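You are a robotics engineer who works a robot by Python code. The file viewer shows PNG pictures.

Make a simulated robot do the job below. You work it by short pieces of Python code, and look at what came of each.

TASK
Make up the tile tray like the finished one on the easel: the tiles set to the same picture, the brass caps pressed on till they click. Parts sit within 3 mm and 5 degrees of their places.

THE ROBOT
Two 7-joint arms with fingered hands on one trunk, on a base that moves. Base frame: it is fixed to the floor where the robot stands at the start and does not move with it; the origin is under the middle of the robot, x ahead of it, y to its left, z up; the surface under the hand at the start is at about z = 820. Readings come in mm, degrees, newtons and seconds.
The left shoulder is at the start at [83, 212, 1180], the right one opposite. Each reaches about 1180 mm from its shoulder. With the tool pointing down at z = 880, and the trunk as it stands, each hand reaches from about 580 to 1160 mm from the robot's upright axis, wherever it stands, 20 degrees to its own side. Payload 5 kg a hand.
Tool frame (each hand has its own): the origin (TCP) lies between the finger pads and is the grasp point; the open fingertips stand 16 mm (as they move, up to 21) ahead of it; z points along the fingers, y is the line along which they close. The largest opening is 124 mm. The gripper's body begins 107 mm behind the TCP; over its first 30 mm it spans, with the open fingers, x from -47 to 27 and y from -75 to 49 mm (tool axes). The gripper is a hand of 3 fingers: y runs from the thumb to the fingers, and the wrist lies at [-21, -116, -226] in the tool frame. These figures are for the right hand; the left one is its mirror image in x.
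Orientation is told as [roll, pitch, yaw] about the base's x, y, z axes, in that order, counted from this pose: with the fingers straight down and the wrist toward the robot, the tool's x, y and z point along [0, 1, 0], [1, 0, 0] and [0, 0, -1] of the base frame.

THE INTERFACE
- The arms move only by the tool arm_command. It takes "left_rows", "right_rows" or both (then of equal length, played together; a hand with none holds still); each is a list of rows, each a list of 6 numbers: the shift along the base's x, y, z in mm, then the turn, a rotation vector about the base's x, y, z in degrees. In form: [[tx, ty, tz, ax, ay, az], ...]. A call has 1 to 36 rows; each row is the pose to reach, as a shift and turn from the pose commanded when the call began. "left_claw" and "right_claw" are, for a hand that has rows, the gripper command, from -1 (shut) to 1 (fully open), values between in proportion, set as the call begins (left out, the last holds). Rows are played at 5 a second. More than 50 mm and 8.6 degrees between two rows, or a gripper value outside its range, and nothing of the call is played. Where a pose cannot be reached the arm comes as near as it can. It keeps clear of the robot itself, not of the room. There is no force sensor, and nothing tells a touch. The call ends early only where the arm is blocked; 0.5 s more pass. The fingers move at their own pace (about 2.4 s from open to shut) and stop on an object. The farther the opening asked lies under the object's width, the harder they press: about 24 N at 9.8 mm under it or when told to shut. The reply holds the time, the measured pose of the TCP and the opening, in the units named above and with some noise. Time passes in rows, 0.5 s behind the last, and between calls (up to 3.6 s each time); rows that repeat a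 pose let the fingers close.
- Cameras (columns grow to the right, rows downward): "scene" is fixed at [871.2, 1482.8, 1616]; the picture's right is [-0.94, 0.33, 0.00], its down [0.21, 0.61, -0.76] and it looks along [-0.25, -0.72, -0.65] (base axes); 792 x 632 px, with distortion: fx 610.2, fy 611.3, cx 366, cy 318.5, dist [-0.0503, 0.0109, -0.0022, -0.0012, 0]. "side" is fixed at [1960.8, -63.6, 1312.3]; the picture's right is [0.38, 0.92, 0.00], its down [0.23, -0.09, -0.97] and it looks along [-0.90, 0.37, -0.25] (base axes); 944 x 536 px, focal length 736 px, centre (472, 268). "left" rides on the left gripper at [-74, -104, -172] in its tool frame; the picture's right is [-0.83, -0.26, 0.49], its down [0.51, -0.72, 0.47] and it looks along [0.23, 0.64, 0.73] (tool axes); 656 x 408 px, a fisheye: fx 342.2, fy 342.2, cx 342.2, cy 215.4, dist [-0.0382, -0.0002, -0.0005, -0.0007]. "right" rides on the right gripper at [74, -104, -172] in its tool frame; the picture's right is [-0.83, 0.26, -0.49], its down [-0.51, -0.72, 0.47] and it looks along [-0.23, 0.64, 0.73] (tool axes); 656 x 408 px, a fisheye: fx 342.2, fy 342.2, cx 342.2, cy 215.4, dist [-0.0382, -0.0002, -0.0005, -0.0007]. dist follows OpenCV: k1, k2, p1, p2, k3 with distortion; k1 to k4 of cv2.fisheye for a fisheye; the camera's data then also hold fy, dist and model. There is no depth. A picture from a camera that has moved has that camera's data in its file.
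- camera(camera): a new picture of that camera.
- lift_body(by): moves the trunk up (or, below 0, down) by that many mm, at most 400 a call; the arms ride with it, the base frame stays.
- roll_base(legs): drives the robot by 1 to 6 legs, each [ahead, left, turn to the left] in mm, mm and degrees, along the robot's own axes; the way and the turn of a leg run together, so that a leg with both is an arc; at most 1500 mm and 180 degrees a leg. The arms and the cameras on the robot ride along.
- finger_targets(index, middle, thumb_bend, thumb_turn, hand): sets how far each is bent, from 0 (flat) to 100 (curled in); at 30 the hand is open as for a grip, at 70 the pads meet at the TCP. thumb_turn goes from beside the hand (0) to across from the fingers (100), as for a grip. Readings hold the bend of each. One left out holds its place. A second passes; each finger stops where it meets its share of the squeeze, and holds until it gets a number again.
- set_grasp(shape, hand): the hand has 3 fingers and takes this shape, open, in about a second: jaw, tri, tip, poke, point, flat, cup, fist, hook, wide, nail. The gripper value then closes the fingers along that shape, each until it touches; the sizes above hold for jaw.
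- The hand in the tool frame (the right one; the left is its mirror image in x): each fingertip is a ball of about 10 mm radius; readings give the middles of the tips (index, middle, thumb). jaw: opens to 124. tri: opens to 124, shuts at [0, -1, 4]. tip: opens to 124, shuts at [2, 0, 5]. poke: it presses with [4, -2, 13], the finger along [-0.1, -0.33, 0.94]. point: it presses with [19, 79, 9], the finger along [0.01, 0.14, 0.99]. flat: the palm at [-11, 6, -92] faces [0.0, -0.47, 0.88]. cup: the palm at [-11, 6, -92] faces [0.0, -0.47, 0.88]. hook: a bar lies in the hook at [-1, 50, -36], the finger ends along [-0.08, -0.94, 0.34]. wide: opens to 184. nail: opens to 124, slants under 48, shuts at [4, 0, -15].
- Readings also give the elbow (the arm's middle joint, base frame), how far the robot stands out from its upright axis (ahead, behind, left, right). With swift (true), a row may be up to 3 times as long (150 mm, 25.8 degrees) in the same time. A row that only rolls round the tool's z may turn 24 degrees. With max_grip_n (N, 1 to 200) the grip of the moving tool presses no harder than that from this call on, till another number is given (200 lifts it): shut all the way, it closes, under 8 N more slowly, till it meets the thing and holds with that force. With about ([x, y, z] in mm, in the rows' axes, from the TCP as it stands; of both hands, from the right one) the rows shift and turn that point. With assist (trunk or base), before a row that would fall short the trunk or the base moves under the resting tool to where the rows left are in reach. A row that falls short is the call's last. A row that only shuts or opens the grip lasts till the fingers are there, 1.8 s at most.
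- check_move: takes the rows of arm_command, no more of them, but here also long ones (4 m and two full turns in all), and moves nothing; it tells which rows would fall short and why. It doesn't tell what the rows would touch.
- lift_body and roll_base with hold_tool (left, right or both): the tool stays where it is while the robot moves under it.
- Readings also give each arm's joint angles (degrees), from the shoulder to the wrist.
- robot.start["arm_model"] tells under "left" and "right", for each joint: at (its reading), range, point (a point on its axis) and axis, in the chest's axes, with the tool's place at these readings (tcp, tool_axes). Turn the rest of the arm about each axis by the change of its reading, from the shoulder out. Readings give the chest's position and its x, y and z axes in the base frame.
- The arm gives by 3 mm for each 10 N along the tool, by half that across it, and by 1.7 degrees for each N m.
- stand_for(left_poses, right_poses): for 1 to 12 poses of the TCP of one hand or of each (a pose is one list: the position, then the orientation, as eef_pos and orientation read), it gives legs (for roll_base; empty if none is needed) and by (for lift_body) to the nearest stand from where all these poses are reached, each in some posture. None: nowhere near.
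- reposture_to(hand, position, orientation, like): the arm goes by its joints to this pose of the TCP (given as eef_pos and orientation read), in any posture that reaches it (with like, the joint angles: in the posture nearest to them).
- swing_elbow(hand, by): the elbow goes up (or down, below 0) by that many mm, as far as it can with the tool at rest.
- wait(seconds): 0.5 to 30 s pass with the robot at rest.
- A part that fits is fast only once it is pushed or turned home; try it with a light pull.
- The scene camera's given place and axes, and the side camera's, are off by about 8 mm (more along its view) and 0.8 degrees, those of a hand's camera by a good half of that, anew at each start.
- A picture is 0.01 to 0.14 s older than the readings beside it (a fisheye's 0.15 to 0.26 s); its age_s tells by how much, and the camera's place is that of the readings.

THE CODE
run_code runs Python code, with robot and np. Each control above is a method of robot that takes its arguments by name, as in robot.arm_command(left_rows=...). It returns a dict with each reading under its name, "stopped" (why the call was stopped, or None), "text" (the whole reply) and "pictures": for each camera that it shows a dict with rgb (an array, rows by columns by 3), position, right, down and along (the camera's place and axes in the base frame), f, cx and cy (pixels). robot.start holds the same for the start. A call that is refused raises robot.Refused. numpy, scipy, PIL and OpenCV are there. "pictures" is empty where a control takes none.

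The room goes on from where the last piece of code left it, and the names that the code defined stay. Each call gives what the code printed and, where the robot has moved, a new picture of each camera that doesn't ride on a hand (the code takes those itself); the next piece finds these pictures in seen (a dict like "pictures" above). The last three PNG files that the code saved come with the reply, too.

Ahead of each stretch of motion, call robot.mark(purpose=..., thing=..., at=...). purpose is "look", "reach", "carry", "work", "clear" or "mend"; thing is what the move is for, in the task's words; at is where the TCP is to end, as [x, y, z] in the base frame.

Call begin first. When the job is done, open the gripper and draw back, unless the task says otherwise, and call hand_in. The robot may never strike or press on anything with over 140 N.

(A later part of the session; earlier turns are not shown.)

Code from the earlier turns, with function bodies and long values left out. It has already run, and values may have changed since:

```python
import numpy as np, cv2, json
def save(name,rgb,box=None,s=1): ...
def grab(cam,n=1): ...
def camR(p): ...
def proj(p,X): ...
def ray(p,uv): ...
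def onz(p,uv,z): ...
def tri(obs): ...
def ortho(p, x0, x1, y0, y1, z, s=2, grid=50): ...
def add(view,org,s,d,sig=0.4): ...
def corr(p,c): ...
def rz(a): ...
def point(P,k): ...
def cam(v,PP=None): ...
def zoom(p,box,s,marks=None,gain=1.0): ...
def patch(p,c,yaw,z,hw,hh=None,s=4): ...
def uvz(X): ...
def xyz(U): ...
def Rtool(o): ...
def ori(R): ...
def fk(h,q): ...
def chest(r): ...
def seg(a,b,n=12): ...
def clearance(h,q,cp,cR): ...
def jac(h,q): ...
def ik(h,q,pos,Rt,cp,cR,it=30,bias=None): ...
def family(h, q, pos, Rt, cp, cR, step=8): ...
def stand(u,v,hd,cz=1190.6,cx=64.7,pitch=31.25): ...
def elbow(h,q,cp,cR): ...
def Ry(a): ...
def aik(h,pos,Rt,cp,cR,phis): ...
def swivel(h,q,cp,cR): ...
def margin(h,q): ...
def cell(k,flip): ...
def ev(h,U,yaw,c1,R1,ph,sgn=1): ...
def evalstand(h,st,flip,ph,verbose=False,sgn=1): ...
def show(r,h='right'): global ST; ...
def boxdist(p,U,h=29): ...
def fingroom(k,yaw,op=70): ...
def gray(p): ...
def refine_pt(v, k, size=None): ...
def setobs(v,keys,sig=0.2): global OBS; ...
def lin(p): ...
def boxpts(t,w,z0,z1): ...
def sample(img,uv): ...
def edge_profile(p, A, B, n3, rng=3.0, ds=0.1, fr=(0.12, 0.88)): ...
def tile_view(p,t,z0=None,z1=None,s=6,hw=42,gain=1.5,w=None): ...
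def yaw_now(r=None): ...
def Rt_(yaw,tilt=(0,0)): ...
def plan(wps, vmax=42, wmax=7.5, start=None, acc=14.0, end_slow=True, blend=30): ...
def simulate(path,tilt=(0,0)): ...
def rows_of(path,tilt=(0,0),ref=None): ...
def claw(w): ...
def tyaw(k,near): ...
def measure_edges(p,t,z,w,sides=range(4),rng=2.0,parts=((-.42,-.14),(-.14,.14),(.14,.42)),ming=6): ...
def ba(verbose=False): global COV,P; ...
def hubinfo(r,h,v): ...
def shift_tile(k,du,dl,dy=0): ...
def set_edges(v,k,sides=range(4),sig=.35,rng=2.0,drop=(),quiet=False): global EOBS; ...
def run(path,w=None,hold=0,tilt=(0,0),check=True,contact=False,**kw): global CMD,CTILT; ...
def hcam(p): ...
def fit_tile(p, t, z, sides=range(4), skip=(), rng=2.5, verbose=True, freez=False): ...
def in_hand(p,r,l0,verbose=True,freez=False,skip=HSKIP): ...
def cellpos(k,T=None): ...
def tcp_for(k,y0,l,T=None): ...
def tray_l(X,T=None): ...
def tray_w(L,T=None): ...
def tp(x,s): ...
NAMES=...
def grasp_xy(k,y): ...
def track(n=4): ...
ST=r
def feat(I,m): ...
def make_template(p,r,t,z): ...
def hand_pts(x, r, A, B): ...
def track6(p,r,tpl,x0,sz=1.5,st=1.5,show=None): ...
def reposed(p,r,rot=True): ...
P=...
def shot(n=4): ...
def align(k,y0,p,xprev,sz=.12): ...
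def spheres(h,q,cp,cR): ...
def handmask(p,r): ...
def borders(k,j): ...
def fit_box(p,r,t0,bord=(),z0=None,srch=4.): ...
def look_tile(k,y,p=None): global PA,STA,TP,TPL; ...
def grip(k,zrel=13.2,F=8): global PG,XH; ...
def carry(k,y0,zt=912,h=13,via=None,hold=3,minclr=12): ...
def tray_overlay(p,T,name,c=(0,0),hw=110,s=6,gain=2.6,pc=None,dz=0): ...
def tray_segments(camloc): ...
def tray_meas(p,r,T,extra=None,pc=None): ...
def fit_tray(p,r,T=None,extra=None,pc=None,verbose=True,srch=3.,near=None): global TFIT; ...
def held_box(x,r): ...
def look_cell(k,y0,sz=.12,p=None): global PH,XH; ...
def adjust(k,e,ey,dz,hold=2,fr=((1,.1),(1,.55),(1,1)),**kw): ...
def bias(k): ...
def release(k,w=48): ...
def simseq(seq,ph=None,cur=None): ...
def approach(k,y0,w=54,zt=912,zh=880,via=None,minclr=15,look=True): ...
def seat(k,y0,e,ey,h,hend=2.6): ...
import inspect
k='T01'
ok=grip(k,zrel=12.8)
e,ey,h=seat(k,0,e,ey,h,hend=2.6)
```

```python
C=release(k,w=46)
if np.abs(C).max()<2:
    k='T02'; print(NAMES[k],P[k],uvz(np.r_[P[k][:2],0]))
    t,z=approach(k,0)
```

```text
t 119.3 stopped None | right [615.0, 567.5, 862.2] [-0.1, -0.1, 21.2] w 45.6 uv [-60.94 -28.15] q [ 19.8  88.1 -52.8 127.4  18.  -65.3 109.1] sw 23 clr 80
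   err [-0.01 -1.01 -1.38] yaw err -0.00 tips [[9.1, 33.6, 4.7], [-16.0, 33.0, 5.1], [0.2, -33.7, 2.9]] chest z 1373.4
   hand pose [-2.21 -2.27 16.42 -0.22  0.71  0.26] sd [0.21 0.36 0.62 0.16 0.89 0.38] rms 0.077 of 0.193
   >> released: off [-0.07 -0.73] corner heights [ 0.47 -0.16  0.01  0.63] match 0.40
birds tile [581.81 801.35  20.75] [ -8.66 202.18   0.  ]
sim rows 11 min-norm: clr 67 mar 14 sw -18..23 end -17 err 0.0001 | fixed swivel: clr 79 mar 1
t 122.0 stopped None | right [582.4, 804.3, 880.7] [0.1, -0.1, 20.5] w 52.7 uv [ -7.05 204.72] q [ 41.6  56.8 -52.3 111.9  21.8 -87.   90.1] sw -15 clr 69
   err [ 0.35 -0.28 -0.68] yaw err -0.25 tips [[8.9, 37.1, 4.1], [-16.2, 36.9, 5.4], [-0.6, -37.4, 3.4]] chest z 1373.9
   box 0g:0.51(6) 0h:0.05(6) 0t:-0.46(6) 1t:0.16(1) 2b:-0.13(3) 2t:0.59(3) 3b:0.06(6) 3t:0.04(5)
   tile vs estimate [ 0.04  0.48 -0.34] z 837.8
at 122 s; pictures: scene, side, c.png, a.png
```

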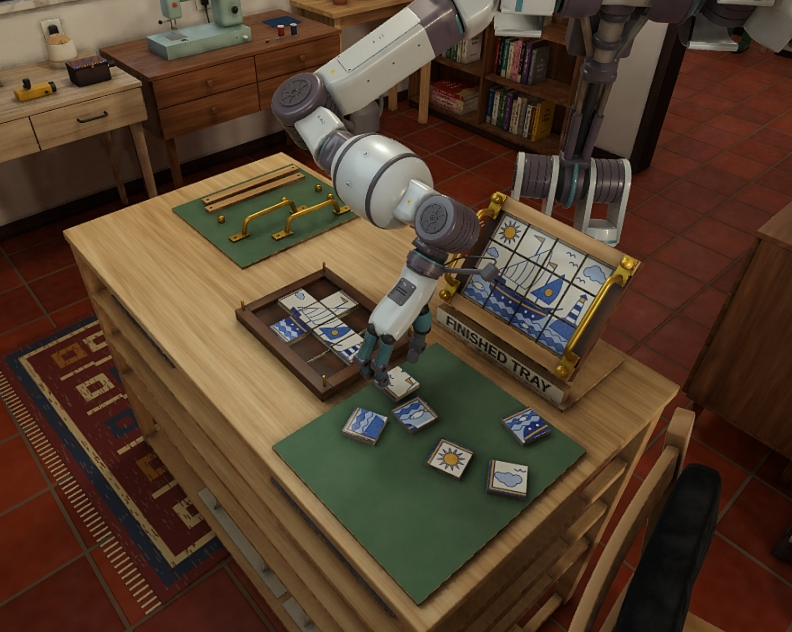

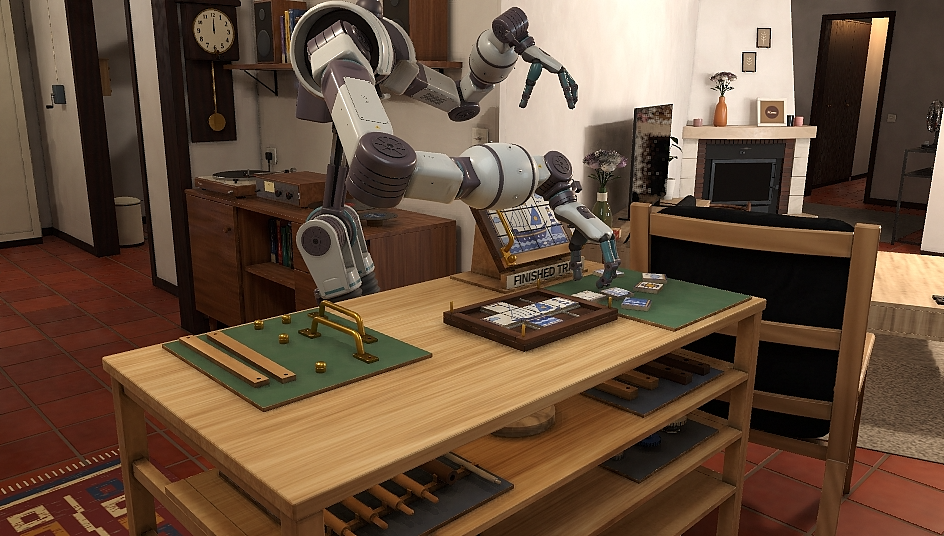

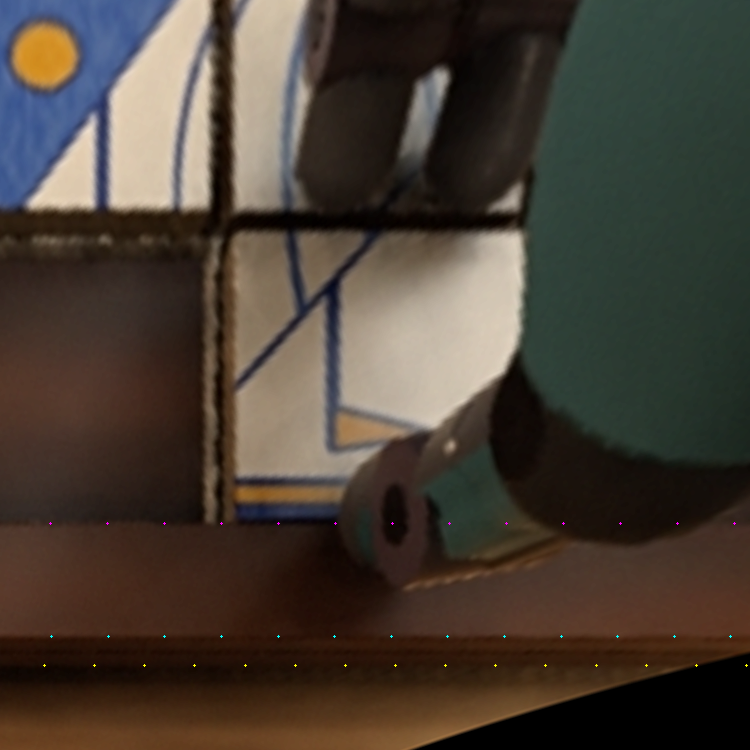

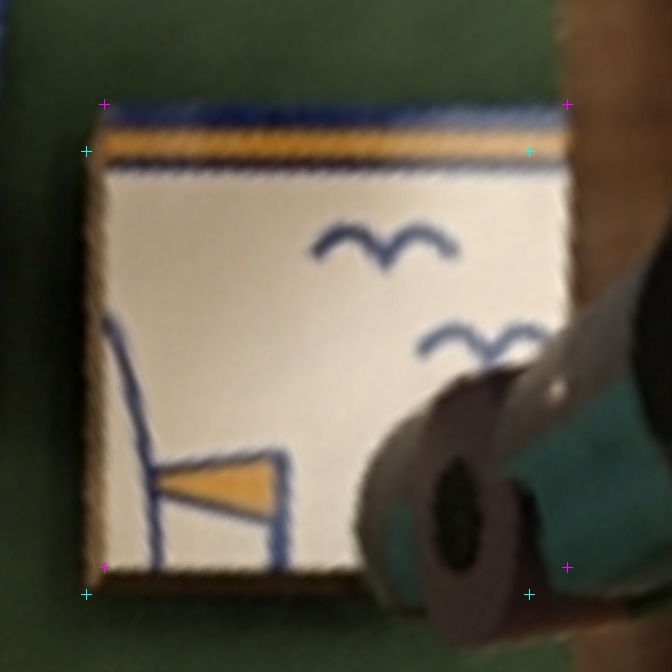

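```python
ok=grip(k,zrel=12.6); print(ok)
if ok:
    carry(k,180,h=14,hold=4); e,ey,h=look_cell(k,180)
```

```text
t 123.5 stopped None | right [581.3, 802.6, 849.1] [0.1, -0.1, 20.5] w 52.7 uv [ -8.69 203.53] q [ 39.8  55.6 -52.9 109.7  19.6 -84.7  90.7] sw -15 clr 54
   err [-0.43 -1.74 -1.94] yaw err -0.15 tips [[8.9, 37.1, 4.1], [-16.2, 36.9, 5.4], [-0.6, -37.4, 3.4]] chest z 1373.9
t 124.6 stopped None | right [581.8, 804.0, 852.1] [0.1, -0.2, 20.6] w 39.8 uv [ -7.72 204.66] q [ 39.9  55.7 -52.9 109.8  19.6 -84.8  90.7] sw -15 clr 55
   err [ 0.07 -0.34  1.06] yaw err -0.05 tips [[7.6, 27.3, 3.0], [-15.5, 30.3, 4.4], [-0.2, -28.9, 2.3]] chest z 1373.9
   hand pose [-2.64 -0.59 14.32 -0.69 -0.1   0.47] sd [0.08 0.1  0.15 0.14 0.26 0.18] rms 0.059 of 0.146
   expected [-2.07 -0.77 14.33 -0.19  0.    0.  ] match 0.40 width 39.8
True
sim rows 28 min-norm: clr 59 mar 23 sw -15..9 end 2 err 0.0003 | fixed swivel: clr 59 mar 10
t 131.1 stopped None | right [590.6, 618.5, 873.9] [0.1, 0.0, -158.5] w 38.3 uv [-65.58  28.19] q [  48.9   69.5  -59.5   94.4  105.3  -91.8 -119.9] sw 1 clr 86
   err [-1.89 -1.08  0.35] yaw err -0.08 tips [[8.9, 26.8, 4.0], [-15.5, 30.3, 4.4], [-0.3, -27.8, 3.4]] chest z 1373.4
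   hand pose [-2.   -1.09 14.32 -0.6  -0.21  0.45] sd [0.06 0.07 0.12 0.11 0.2  0.16] rms 0.075 of 0.148
   tray shift [-1.78 -0.71] yaw -0.08 dz 0.24 | ai-1:-0.01(10) ao-1:0.16(13) bi-1:-0.05(14) bo-1:0.08(15) seam-1:-0.09(2)
   >> off cell [ 0.15 -0.03] yaw 0.09 top above rim 13.0 match 0.51
at 131 s; pictures: scene, side, b.png, a.png
```

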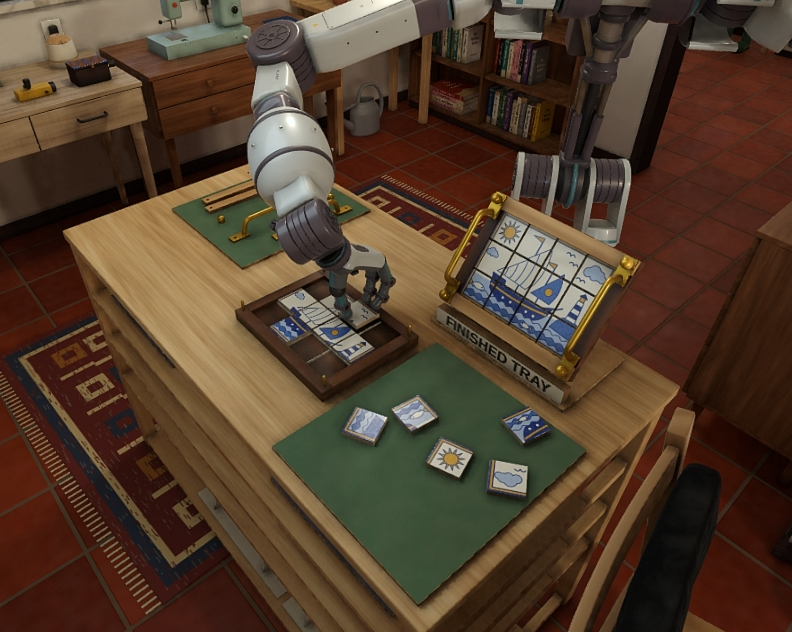

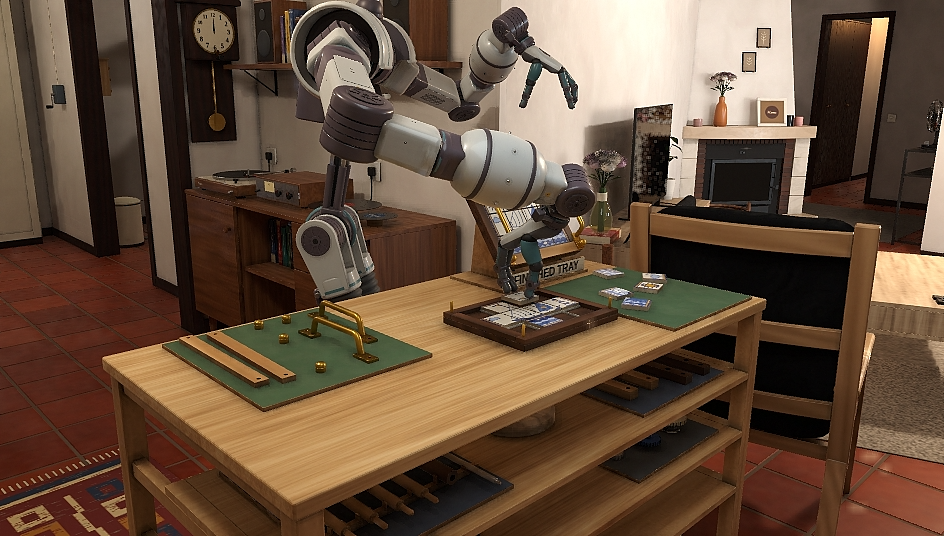

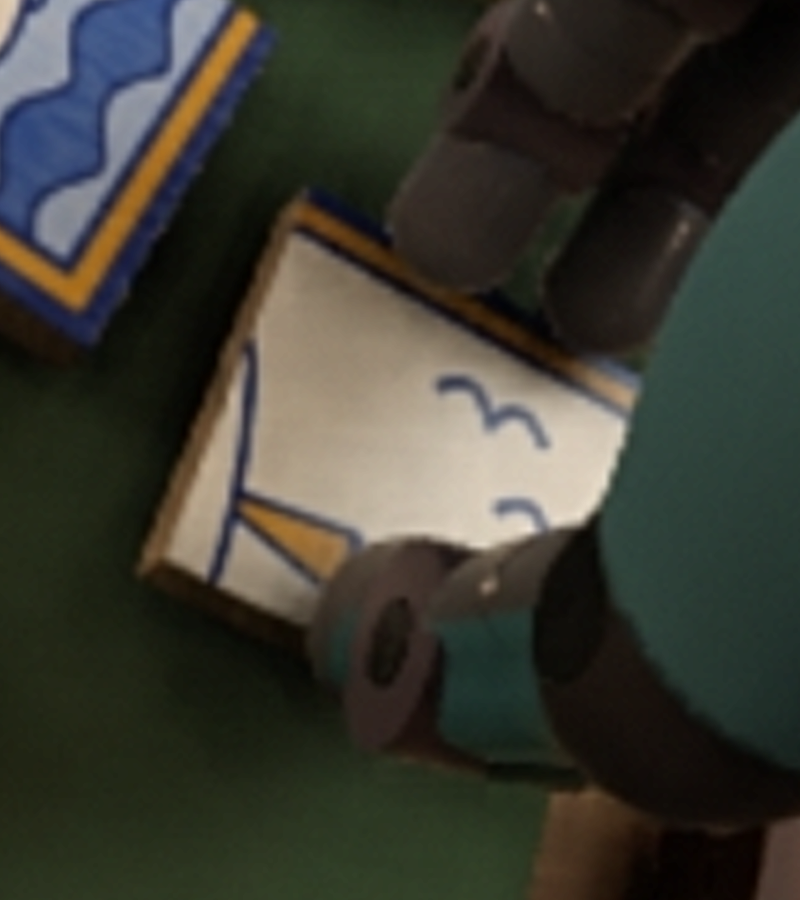

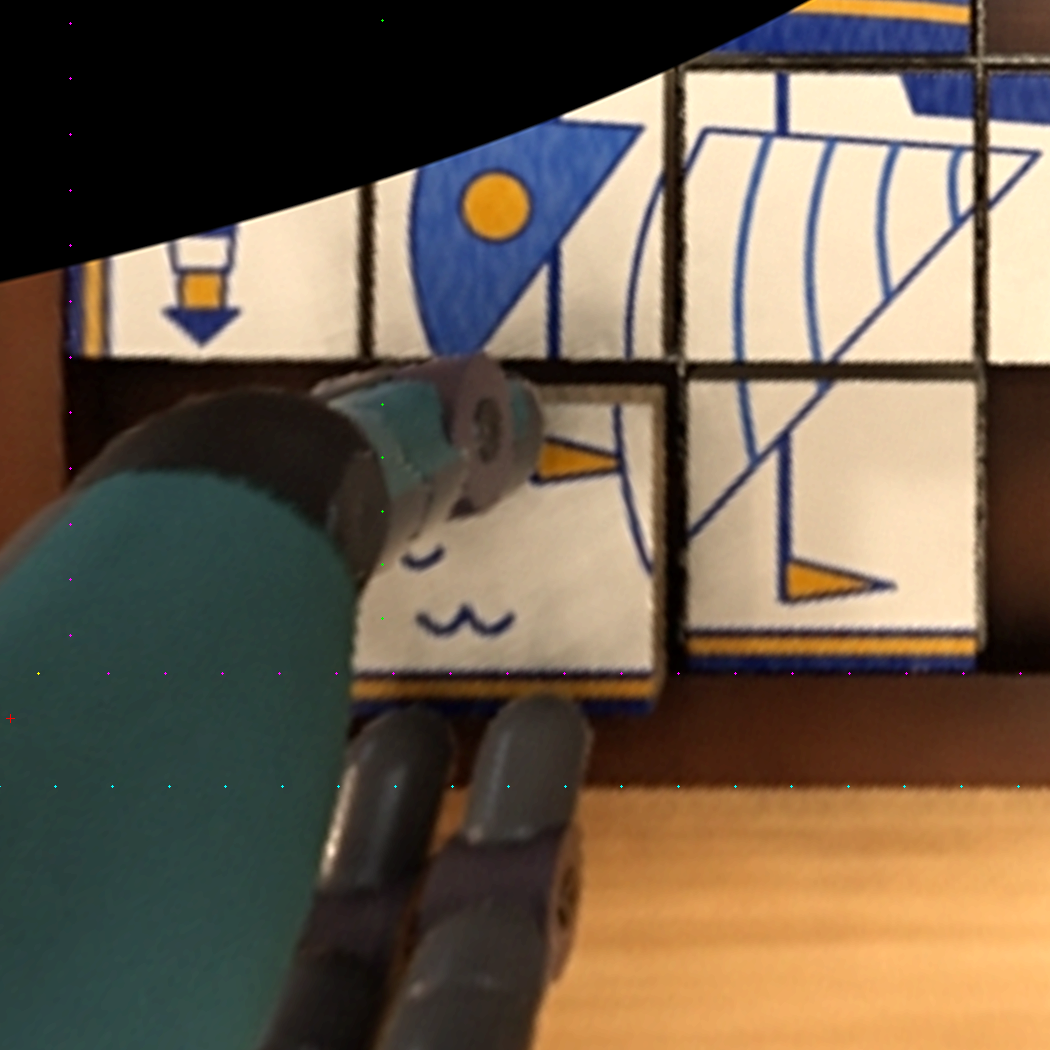

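```python
e,ey,h=seat(k,180,e,ey,h,hend=2.4)
print(e,ey,h)
```

```text
t 132.4 stopped None | right [592.2, 618.3, 865.0] [0.1, 0.0, -158.5] w 38.3 uv [-64.15  27.43] q [  48.6   69.1  -59.6   93.7  104.9  -91.4 -120.4] sw 1 clr 86
   err [-0.7  -1.47 -1.82] yaw err 0.01 tips [[8.9, 26.8, 4.0], [-15.5, 30.3, 4.4], [-0.3, -27.8, 3.4]] chest z 1373.4
   hand pose [-2.   -1.09 14.32 -0.6  -0.21  0.45] sd [0.06 0.07 0.12 0.11 0.2  0.16] rms 0.074 of 0.147
   tray shift [ 0.31 -0.14] yaw -0.11 dz 0.05 | ai-1:0.09(10) ao-1:0.12(13) bi-1:0.02(14) bo-1:-0.02(15) seam-1:-0.01(2)
   >> off cell [-0.52 -1.38] yaw 0.11 top above rim 4.3 match 0.51
[-0.52 -1.38] 0.11462830398102142 4.32279599835806
at 132 s; pictures: scene, side, a.png
```

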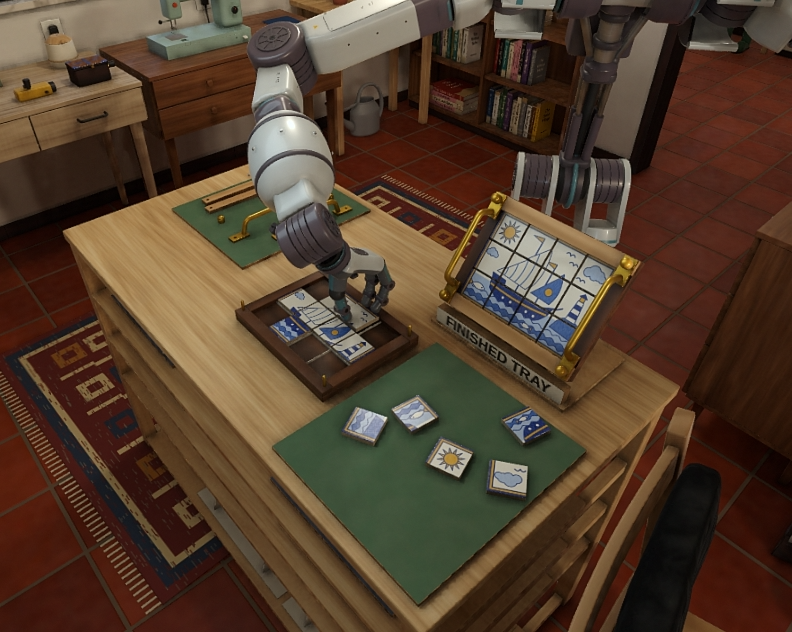

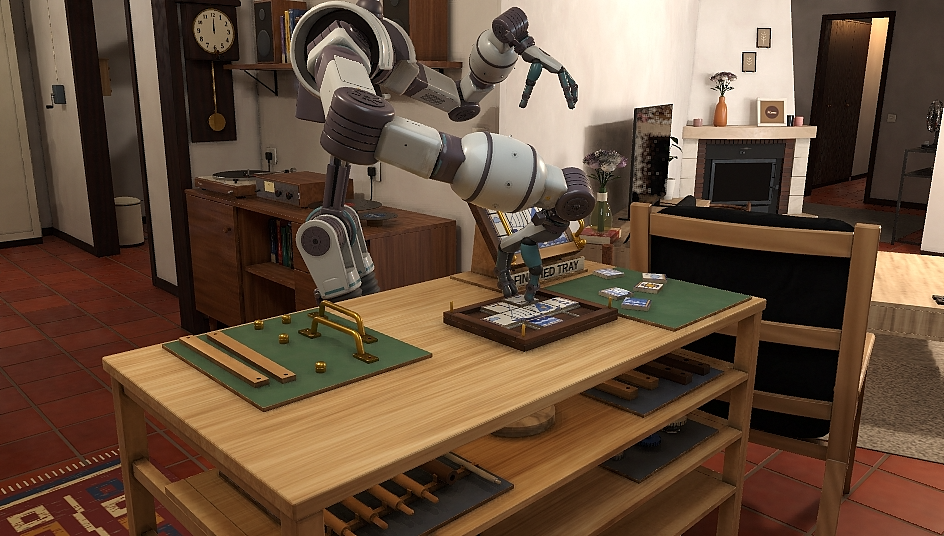

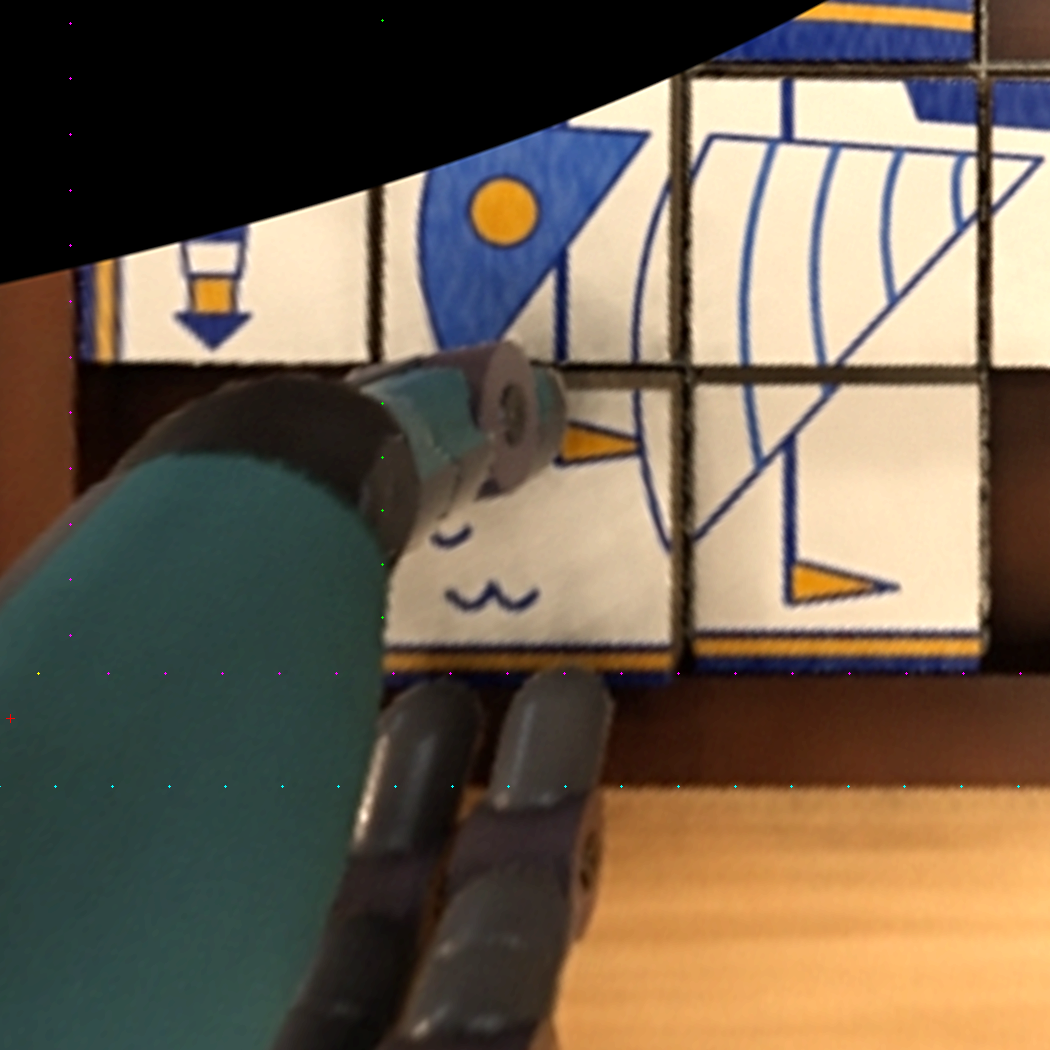

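```python
im=np.clip(PH['rgb']*2.0,0,255).astype(np.uint8).copy(); hm=handmask(PH,ST)
cs,_=cv2.findContours((1-hm).astype(np.uint8),cv2.RETR_LIST,cv2.CHAIN_APPROX_NONE); cv2.drawContours(im,cs,-1,(255,0,0),1)
save('a.png',cv2.resize(im,None,fx=2,fy=2,interpolation=cv2.INTER_CUBIC))
```

```text
at 132 s; pictures: a.png
```

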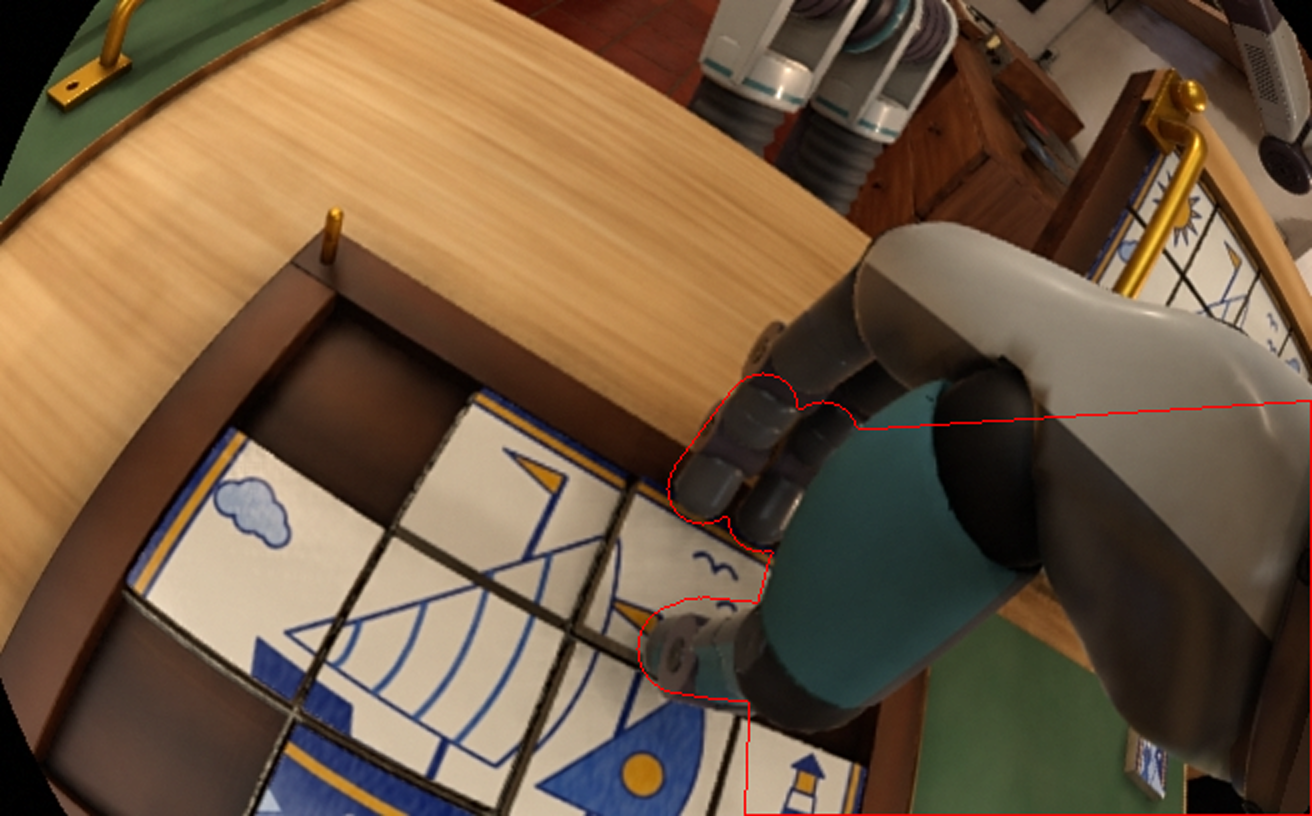

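```python
def handmask(p,r):
    m=np.ones(p['rgb'].shape[:2],np.uint8)
    tips=np.array(r['right_fingertips'])@Rtool(r['right_orientation']).T+r['right_eef_pos']; uv=proj(hcam(p),tips)
    I=lambda x:tuple(int(round(a)) for a in x)
    for u in uv[:2]: cv2.circle(m,I(u),18,0,-1); cv2.line(m,I(u),I(u+[30,-40]),0,36)
    cv2.circle(m,I(uv[2]),23,0,-1); cv2.line(m,I(uv[2]+[8,-1]),(420,330),0,50)
    cv2.fillPoly(m,[np.array([(372,170),(420,135),(440,108),(480,108),(656,180),(656,408),(615,400),(555,380),(520,340),(512,298),(485,316),(452,348),(422,371),(395,370),(374,354),(376,310),(384,280),(396,250),(420,215)])],0)
    return m
e,ey,h=look_cell(k,180,p=PH)
```

```text
hand pose [-2.   -1.09 14.32 -0.6  -0.21  0.45] sd [0.06 0.07 0.12 0.11 0.2  0.16] rms 0.074 of 0.147
   tray shift [-0.09 -0.38] yaw -0.09 dz -0.44 | ai-1:0.07(10) ao-1:0.14(13) bi-1:-0.03(14) bi+1:-0.27(2) bo-1:-0.01(15) seam-1:-0.04(2)
   >> off cell [-0.11 -1.13] yaw 0.10 top above rim 4.8 match 0.51
at 132 s; pictures: a.png
```

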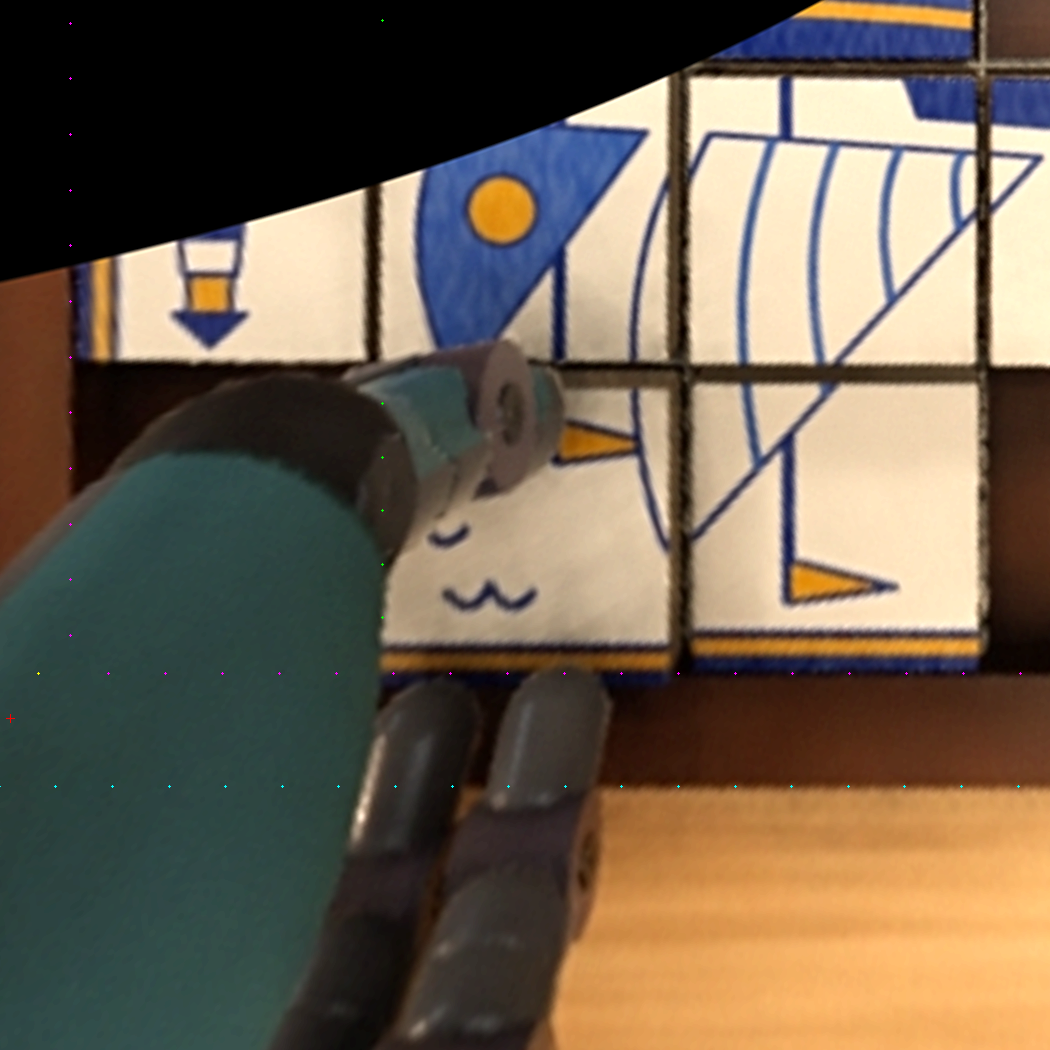

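```python
src=inspect.getsource(fit_tray).replace('x[3]/.35','x[3]/1.0'); exec(src)
FT_SRC=src
e,ey,h=look_cell(k,180,p=PH)
```

```text
hand pose [-2.   -1.09 14.32 -0.6  -0.21  0.45] sd [0.06 0.07 0.12 0.11 0.2  0.16] rms 0.074 of 0.147
   tray shift [-0.15 -0.4 ] yaw -0.09 dz -0.51 | ai-1:0.06(10) ao-1:0.14(13) bi-1:-0.03(14) bi+1:-0.18(2) bo-1:0.00(15) bo+1:0.21(1) seam-1:-0.01(2)
   >> off cell [-0.06 -1.11] yaw 0.10 top above rim 4.9 match 0.51
at 132 s; pictures: a.png
```

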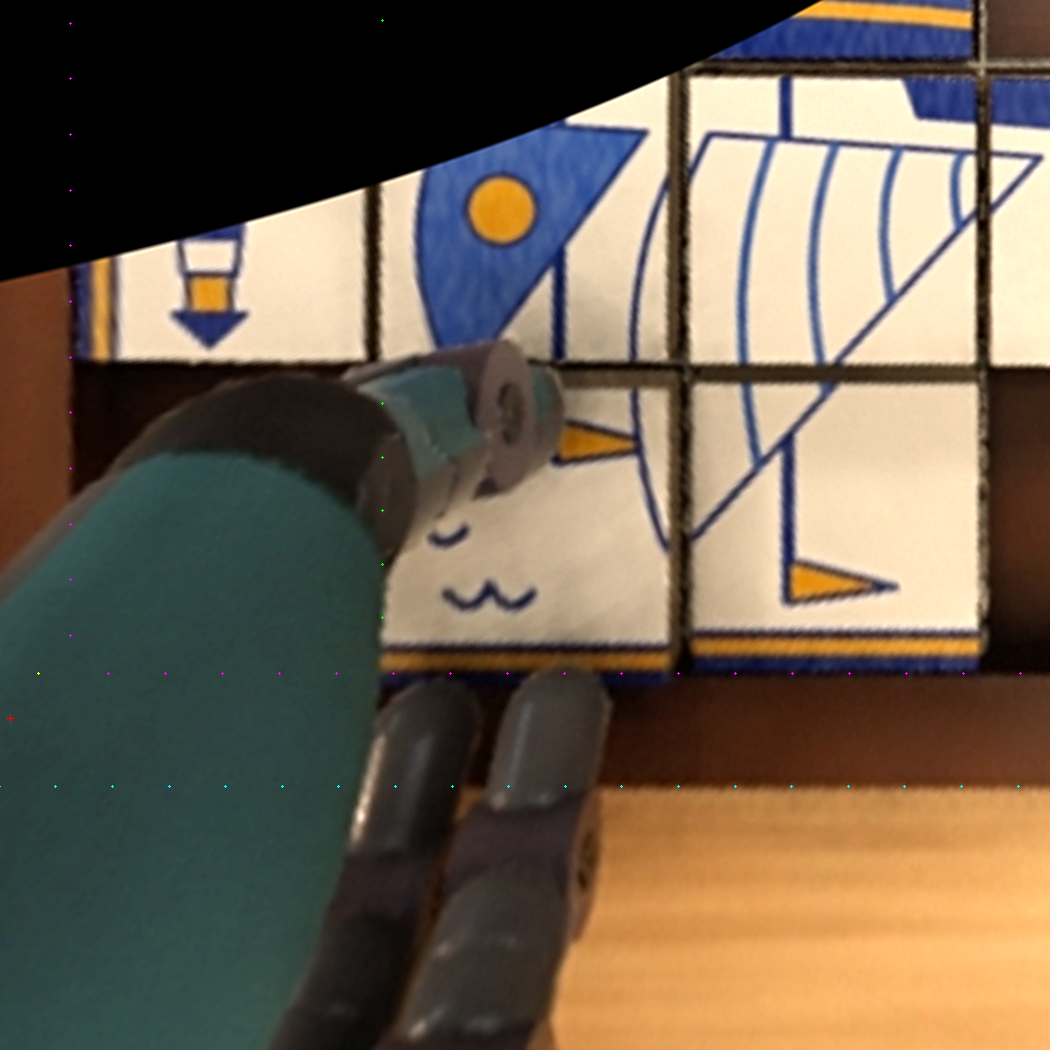

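```python
adjust(k,bias(k)+(e-bias(k))*.75,ey*.8,2.3-h-.2,fr=((1,0),(1,.5),(1,1))); e,ey,h=look_cell(k,180,sz=.2)
if h<3.3: C=release(k,w=46)
```

```text
t 133.5 stopped None | right [592.6, 619.3, 863.7] [0.1, 0.0, -158.5] w 38.3 uv [-63.42  28.23] q [  48.5   68.8  -59.7   93.3  104.7  -91.4 -120.5] sw 1 clr 86
   err [-0.18 -1.31 -0.33] yaw err 0.09 tips [[8.9, 26.8, 4.0], [-15.5, 30.3, 4.4], [-0.3, -27.8, 3.4]] chest z 1373.5
   hand pose [-2.04 -0.95 14.35 -0.61 -0.06  0.49] sd [0.09 0.12 0.21 0.11 0.2  0.18] rms 0.074 of 0.146
   tray shift [-0.33 -0.7 ] yaw -0.10 dz 0.83 | ai-1:0.06(10) ao-1:0.13(13) bi-1:-0.01(14) bi+1:-0.12(2) bo-1:-0.00(15) bo+1:0.19(2) seam-1:0.01(2)
   >> off cell [0.72 0.02] yaw 0.10 top above rim 2.2 match 0.51
t 134.9 stopped None | right [591.5, 620.6, 862.4] [0.1, 0.0, -158.5] w 46.2 uv [-63.99  29.83] q [  48.5   68.8  -59.7   93.2  104.7  -91.4 -120.6] sw 1 clr 86
   err [-1.28 -0.01 -1.63] yaw err 0.09 tips [[9.0, 33.3, 5.6], [-16.4, 32.0, 5.6], [0.0, -34.4, 2.6]] chest z 1373.4
   hand pose [-2.79 -0.02 16.4  -0.37  0.07  0.54] sd [0.2  0.29 0.53 0.11 0.2  0.3 ] rms 0.068 of 0.156
   >> released: off [-0.4  0.6] corner heights [-1.12 -1.29 -0.74 -0.57] match 0.43
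at 135 s; pictures: scene, side, a.png, c.png
```

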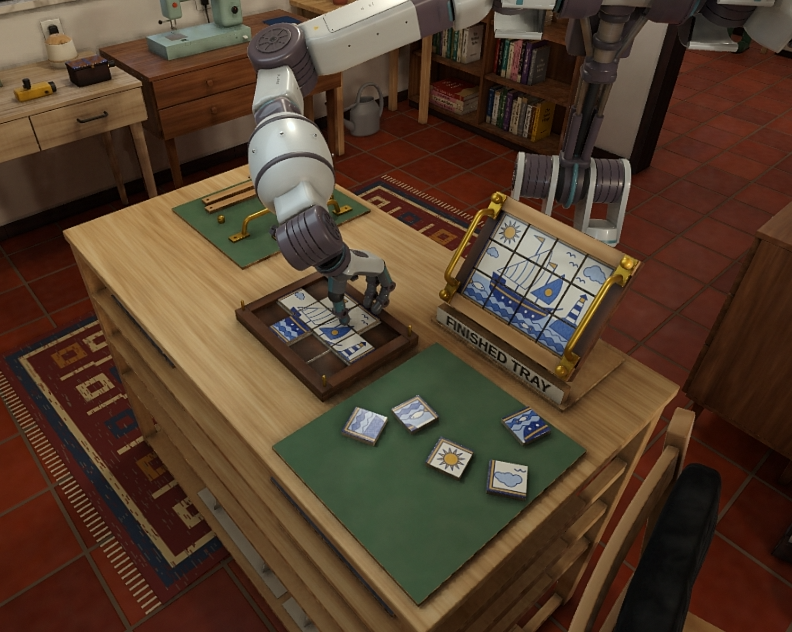

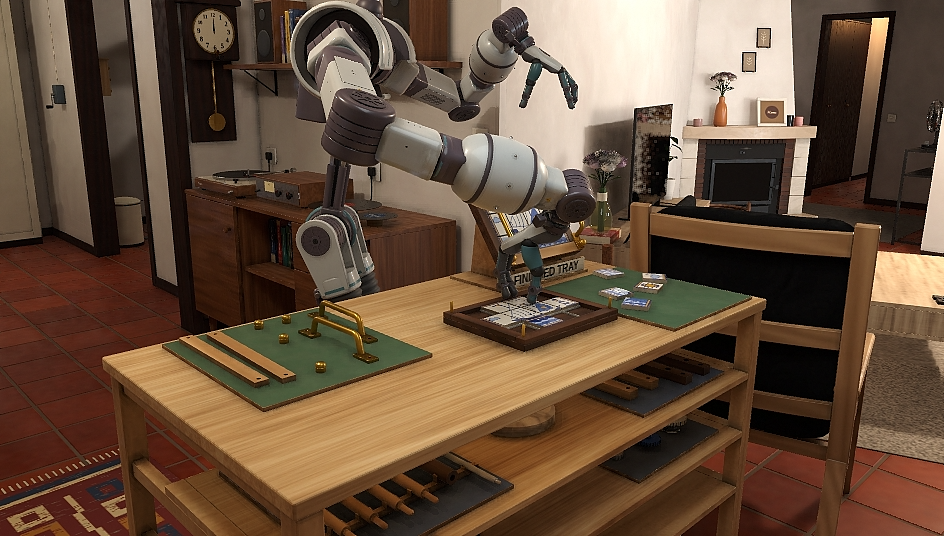

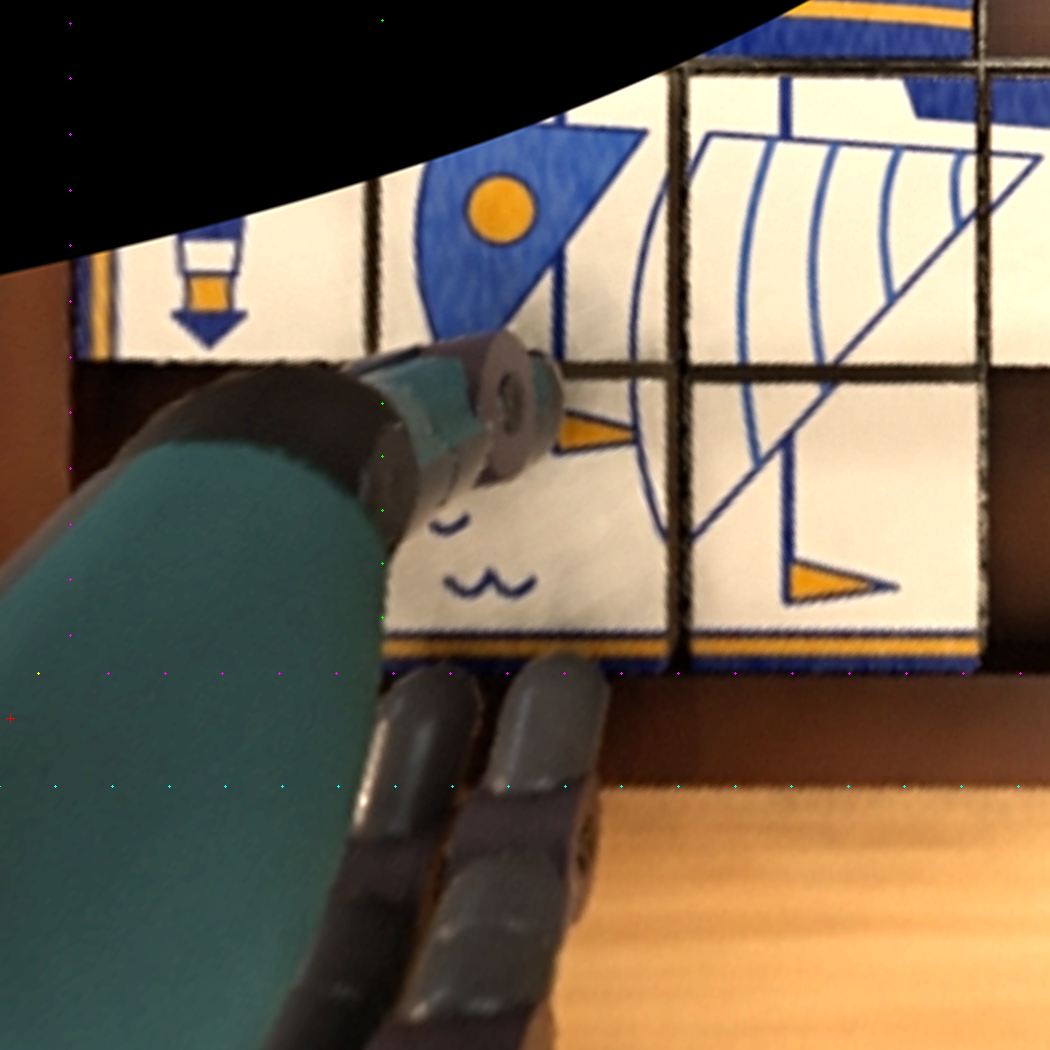

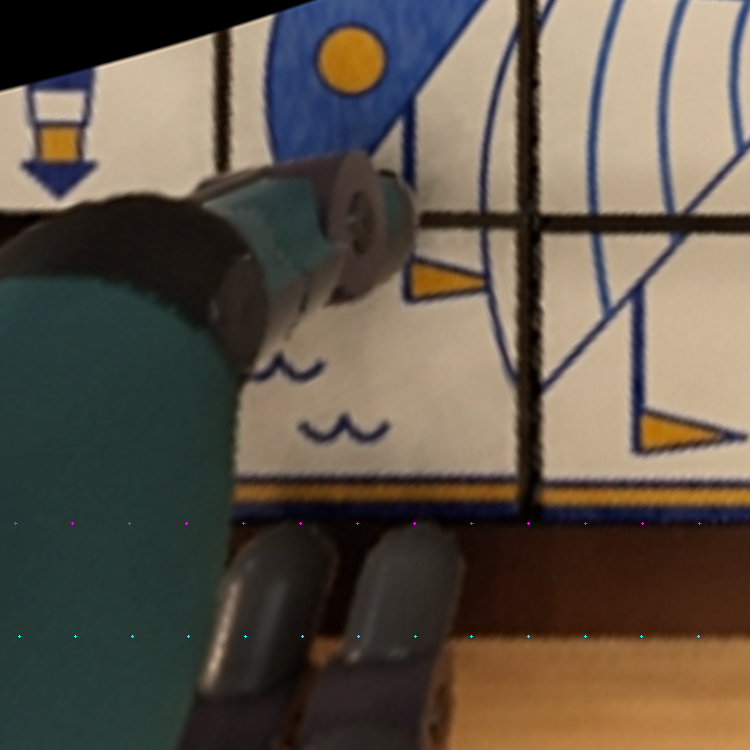

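```python
k='T20'; print(NAMES[k],P[k],uvz(np.r_[P[k][:2],0]))
t,z=approach(k,84)
```

```text
fish corner tile [578.19 877.2  104.46] [ 14.98 274.34   0.  ]
sim rows 17 min-norm: clr 74 mar 22 sw -8..1 end -8 err 0.0001 | fixed swivel: clr 74 mar 22
t 138.8 stopped None | right [575.9, 876.7, 880.5] [0.0, -0.1, 104.7] w 53.6 uv [ 12.66 274.69] q [ 53.4  59.7 -60.3  93.9  77.7 -44.5 -16.1] sw -7 clr 127
   err [-1.38 -0.98 -1.13] yaw err 0.24 tips [[8.5, 36.7, 5.5], [-16.6, 36.4, 5.1], [0.0, -38.8, 3.4]] chest z 1373.9
   box 0t:0.00(6) 1t:0.27(2) 2b:0.05(3) 2g:0.70(1) 2h:0.22(1) 2t:-0.63(2) 3b:-0.17(6) 3g:0.48(5) 3h:0.11(5) 3t:-0.22(6)
   tile vs estimate [-1.11  1.4  -0.02] z 837.7
at 139 s; pictures: scene, side, a.png
```

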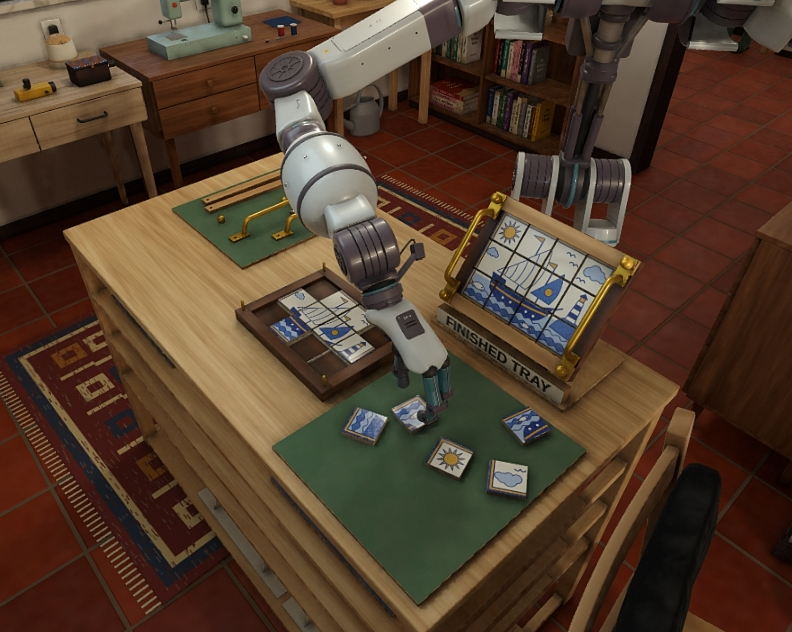

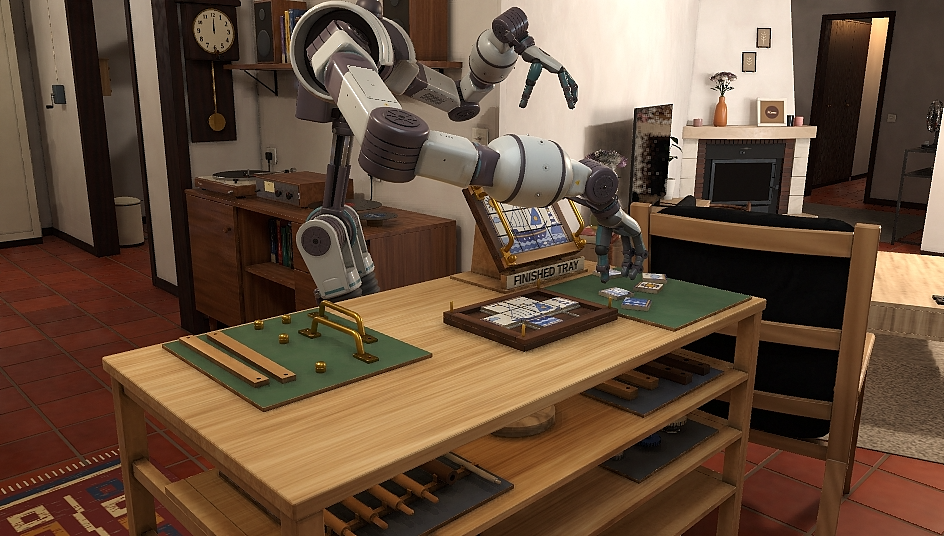

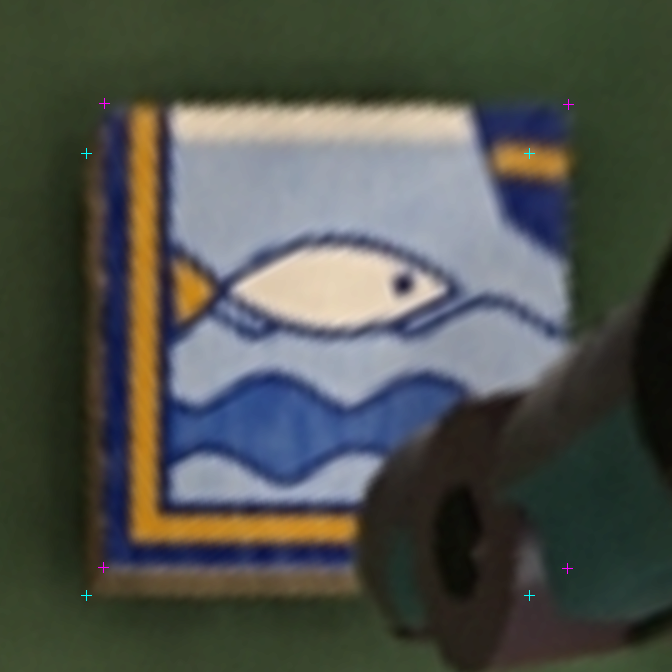

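```python
ok=grip(k,zrel=12.7); print(ok)
if ok:
    carry(k,180,h=14,hold=4); e,ey,h=look_cell(k,180)
```

```text
t 140.1 stopped None | right [575.7, 878.2, 850.6] [0.1, 0.0, 104.3] w 53.6 uv [ 13.01 276.16] q [ 51.9  58.1 -60.6  91.5  76.8 -42.5 -16.9] sw -7 clr 113
   err [-0.57 -1.84 -0.91] yaw err 0.10 tips [[8.5, 36.7, 5.5], [-16.6, 36.4, 5.1], [0.0, -38.8, 3.4]] chest z 1373.9
t 141.3 stopped None | right [577.1, 879.7, 851.9] [0.0, -0.2, 104.2] w 35.8 uv [ 14.85 277.07] q [ 51.9  58.2 -60.5  91.5  76.8 -42.4 -17. ] sw -7 clr 114
   err [ 0.83 -0.34  0.39] yaw err -0.00 tips [[9.4, 24.5, 4.2], [-14.4, 28.5, 4.7], [-0.2, -30.1, 3.3]] chest z 1373.9
   hand pose [-1.32 -2.6  14.26 -0.11  0.15  0.25] sd [0.06 0.1  0.16 0.08 0.2  0.2 ] rms 0.043 of 0.261
   expected [ 0.29 -1.12 14.22  0.24  0.    0.  ] match 0.16 width 35.8
True
sim rows 18 min-norm: clr 118 mar 14 sw -8..5 end 5 err 0.0002 | fixed swivel: clr 118 mar 7
t 145.7 stopped None | right [749.0, 547.6, 872.3] [0.0, -0.3, -159.1] w 35.4 uv [ 57.18 -94.48] q [  50.4   71.5  -58.8   73.9  104.9  -99.6 -140. ] sw 5 clr 257
   err [ 1.1  -1.54 -1.87] yaw err -0.11 tips [[9.4, 24.5, 4.2], [-14.4, 28.5, 4.7], [-0.2, -30.1, 3.3]] chest z 1373.6
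   hand pose [-0.91 -2.76 14.34 -0.04  0.34  0.61] sd [0.08 0.13 0.22 0.08 0.21 0.2 ] rms 0.045 of 0.260
   tray shift [ 0.81 -0.44] yaw -0.07 dz 0.30 | ai-1:-0.47(2) ai+1:0.01(10) ao-1:-0.77(5) ao+1:-0.11(10) aob+1:0.19(9) bi-1:-0.43(7) bi+1:0.44(5) bo-1:0.18(17) bo+1:0.81(1) bob-1:-0.08(20) dv+1:0.38(5) seam-1:-0.87(2) seam+1:0.24(2)
   >> off cell [-0.77 -1.13] yaw 0.04 top above rim 11.3 match 0.17
at 146 s; pictures: scene, side, b.png, a.png
```

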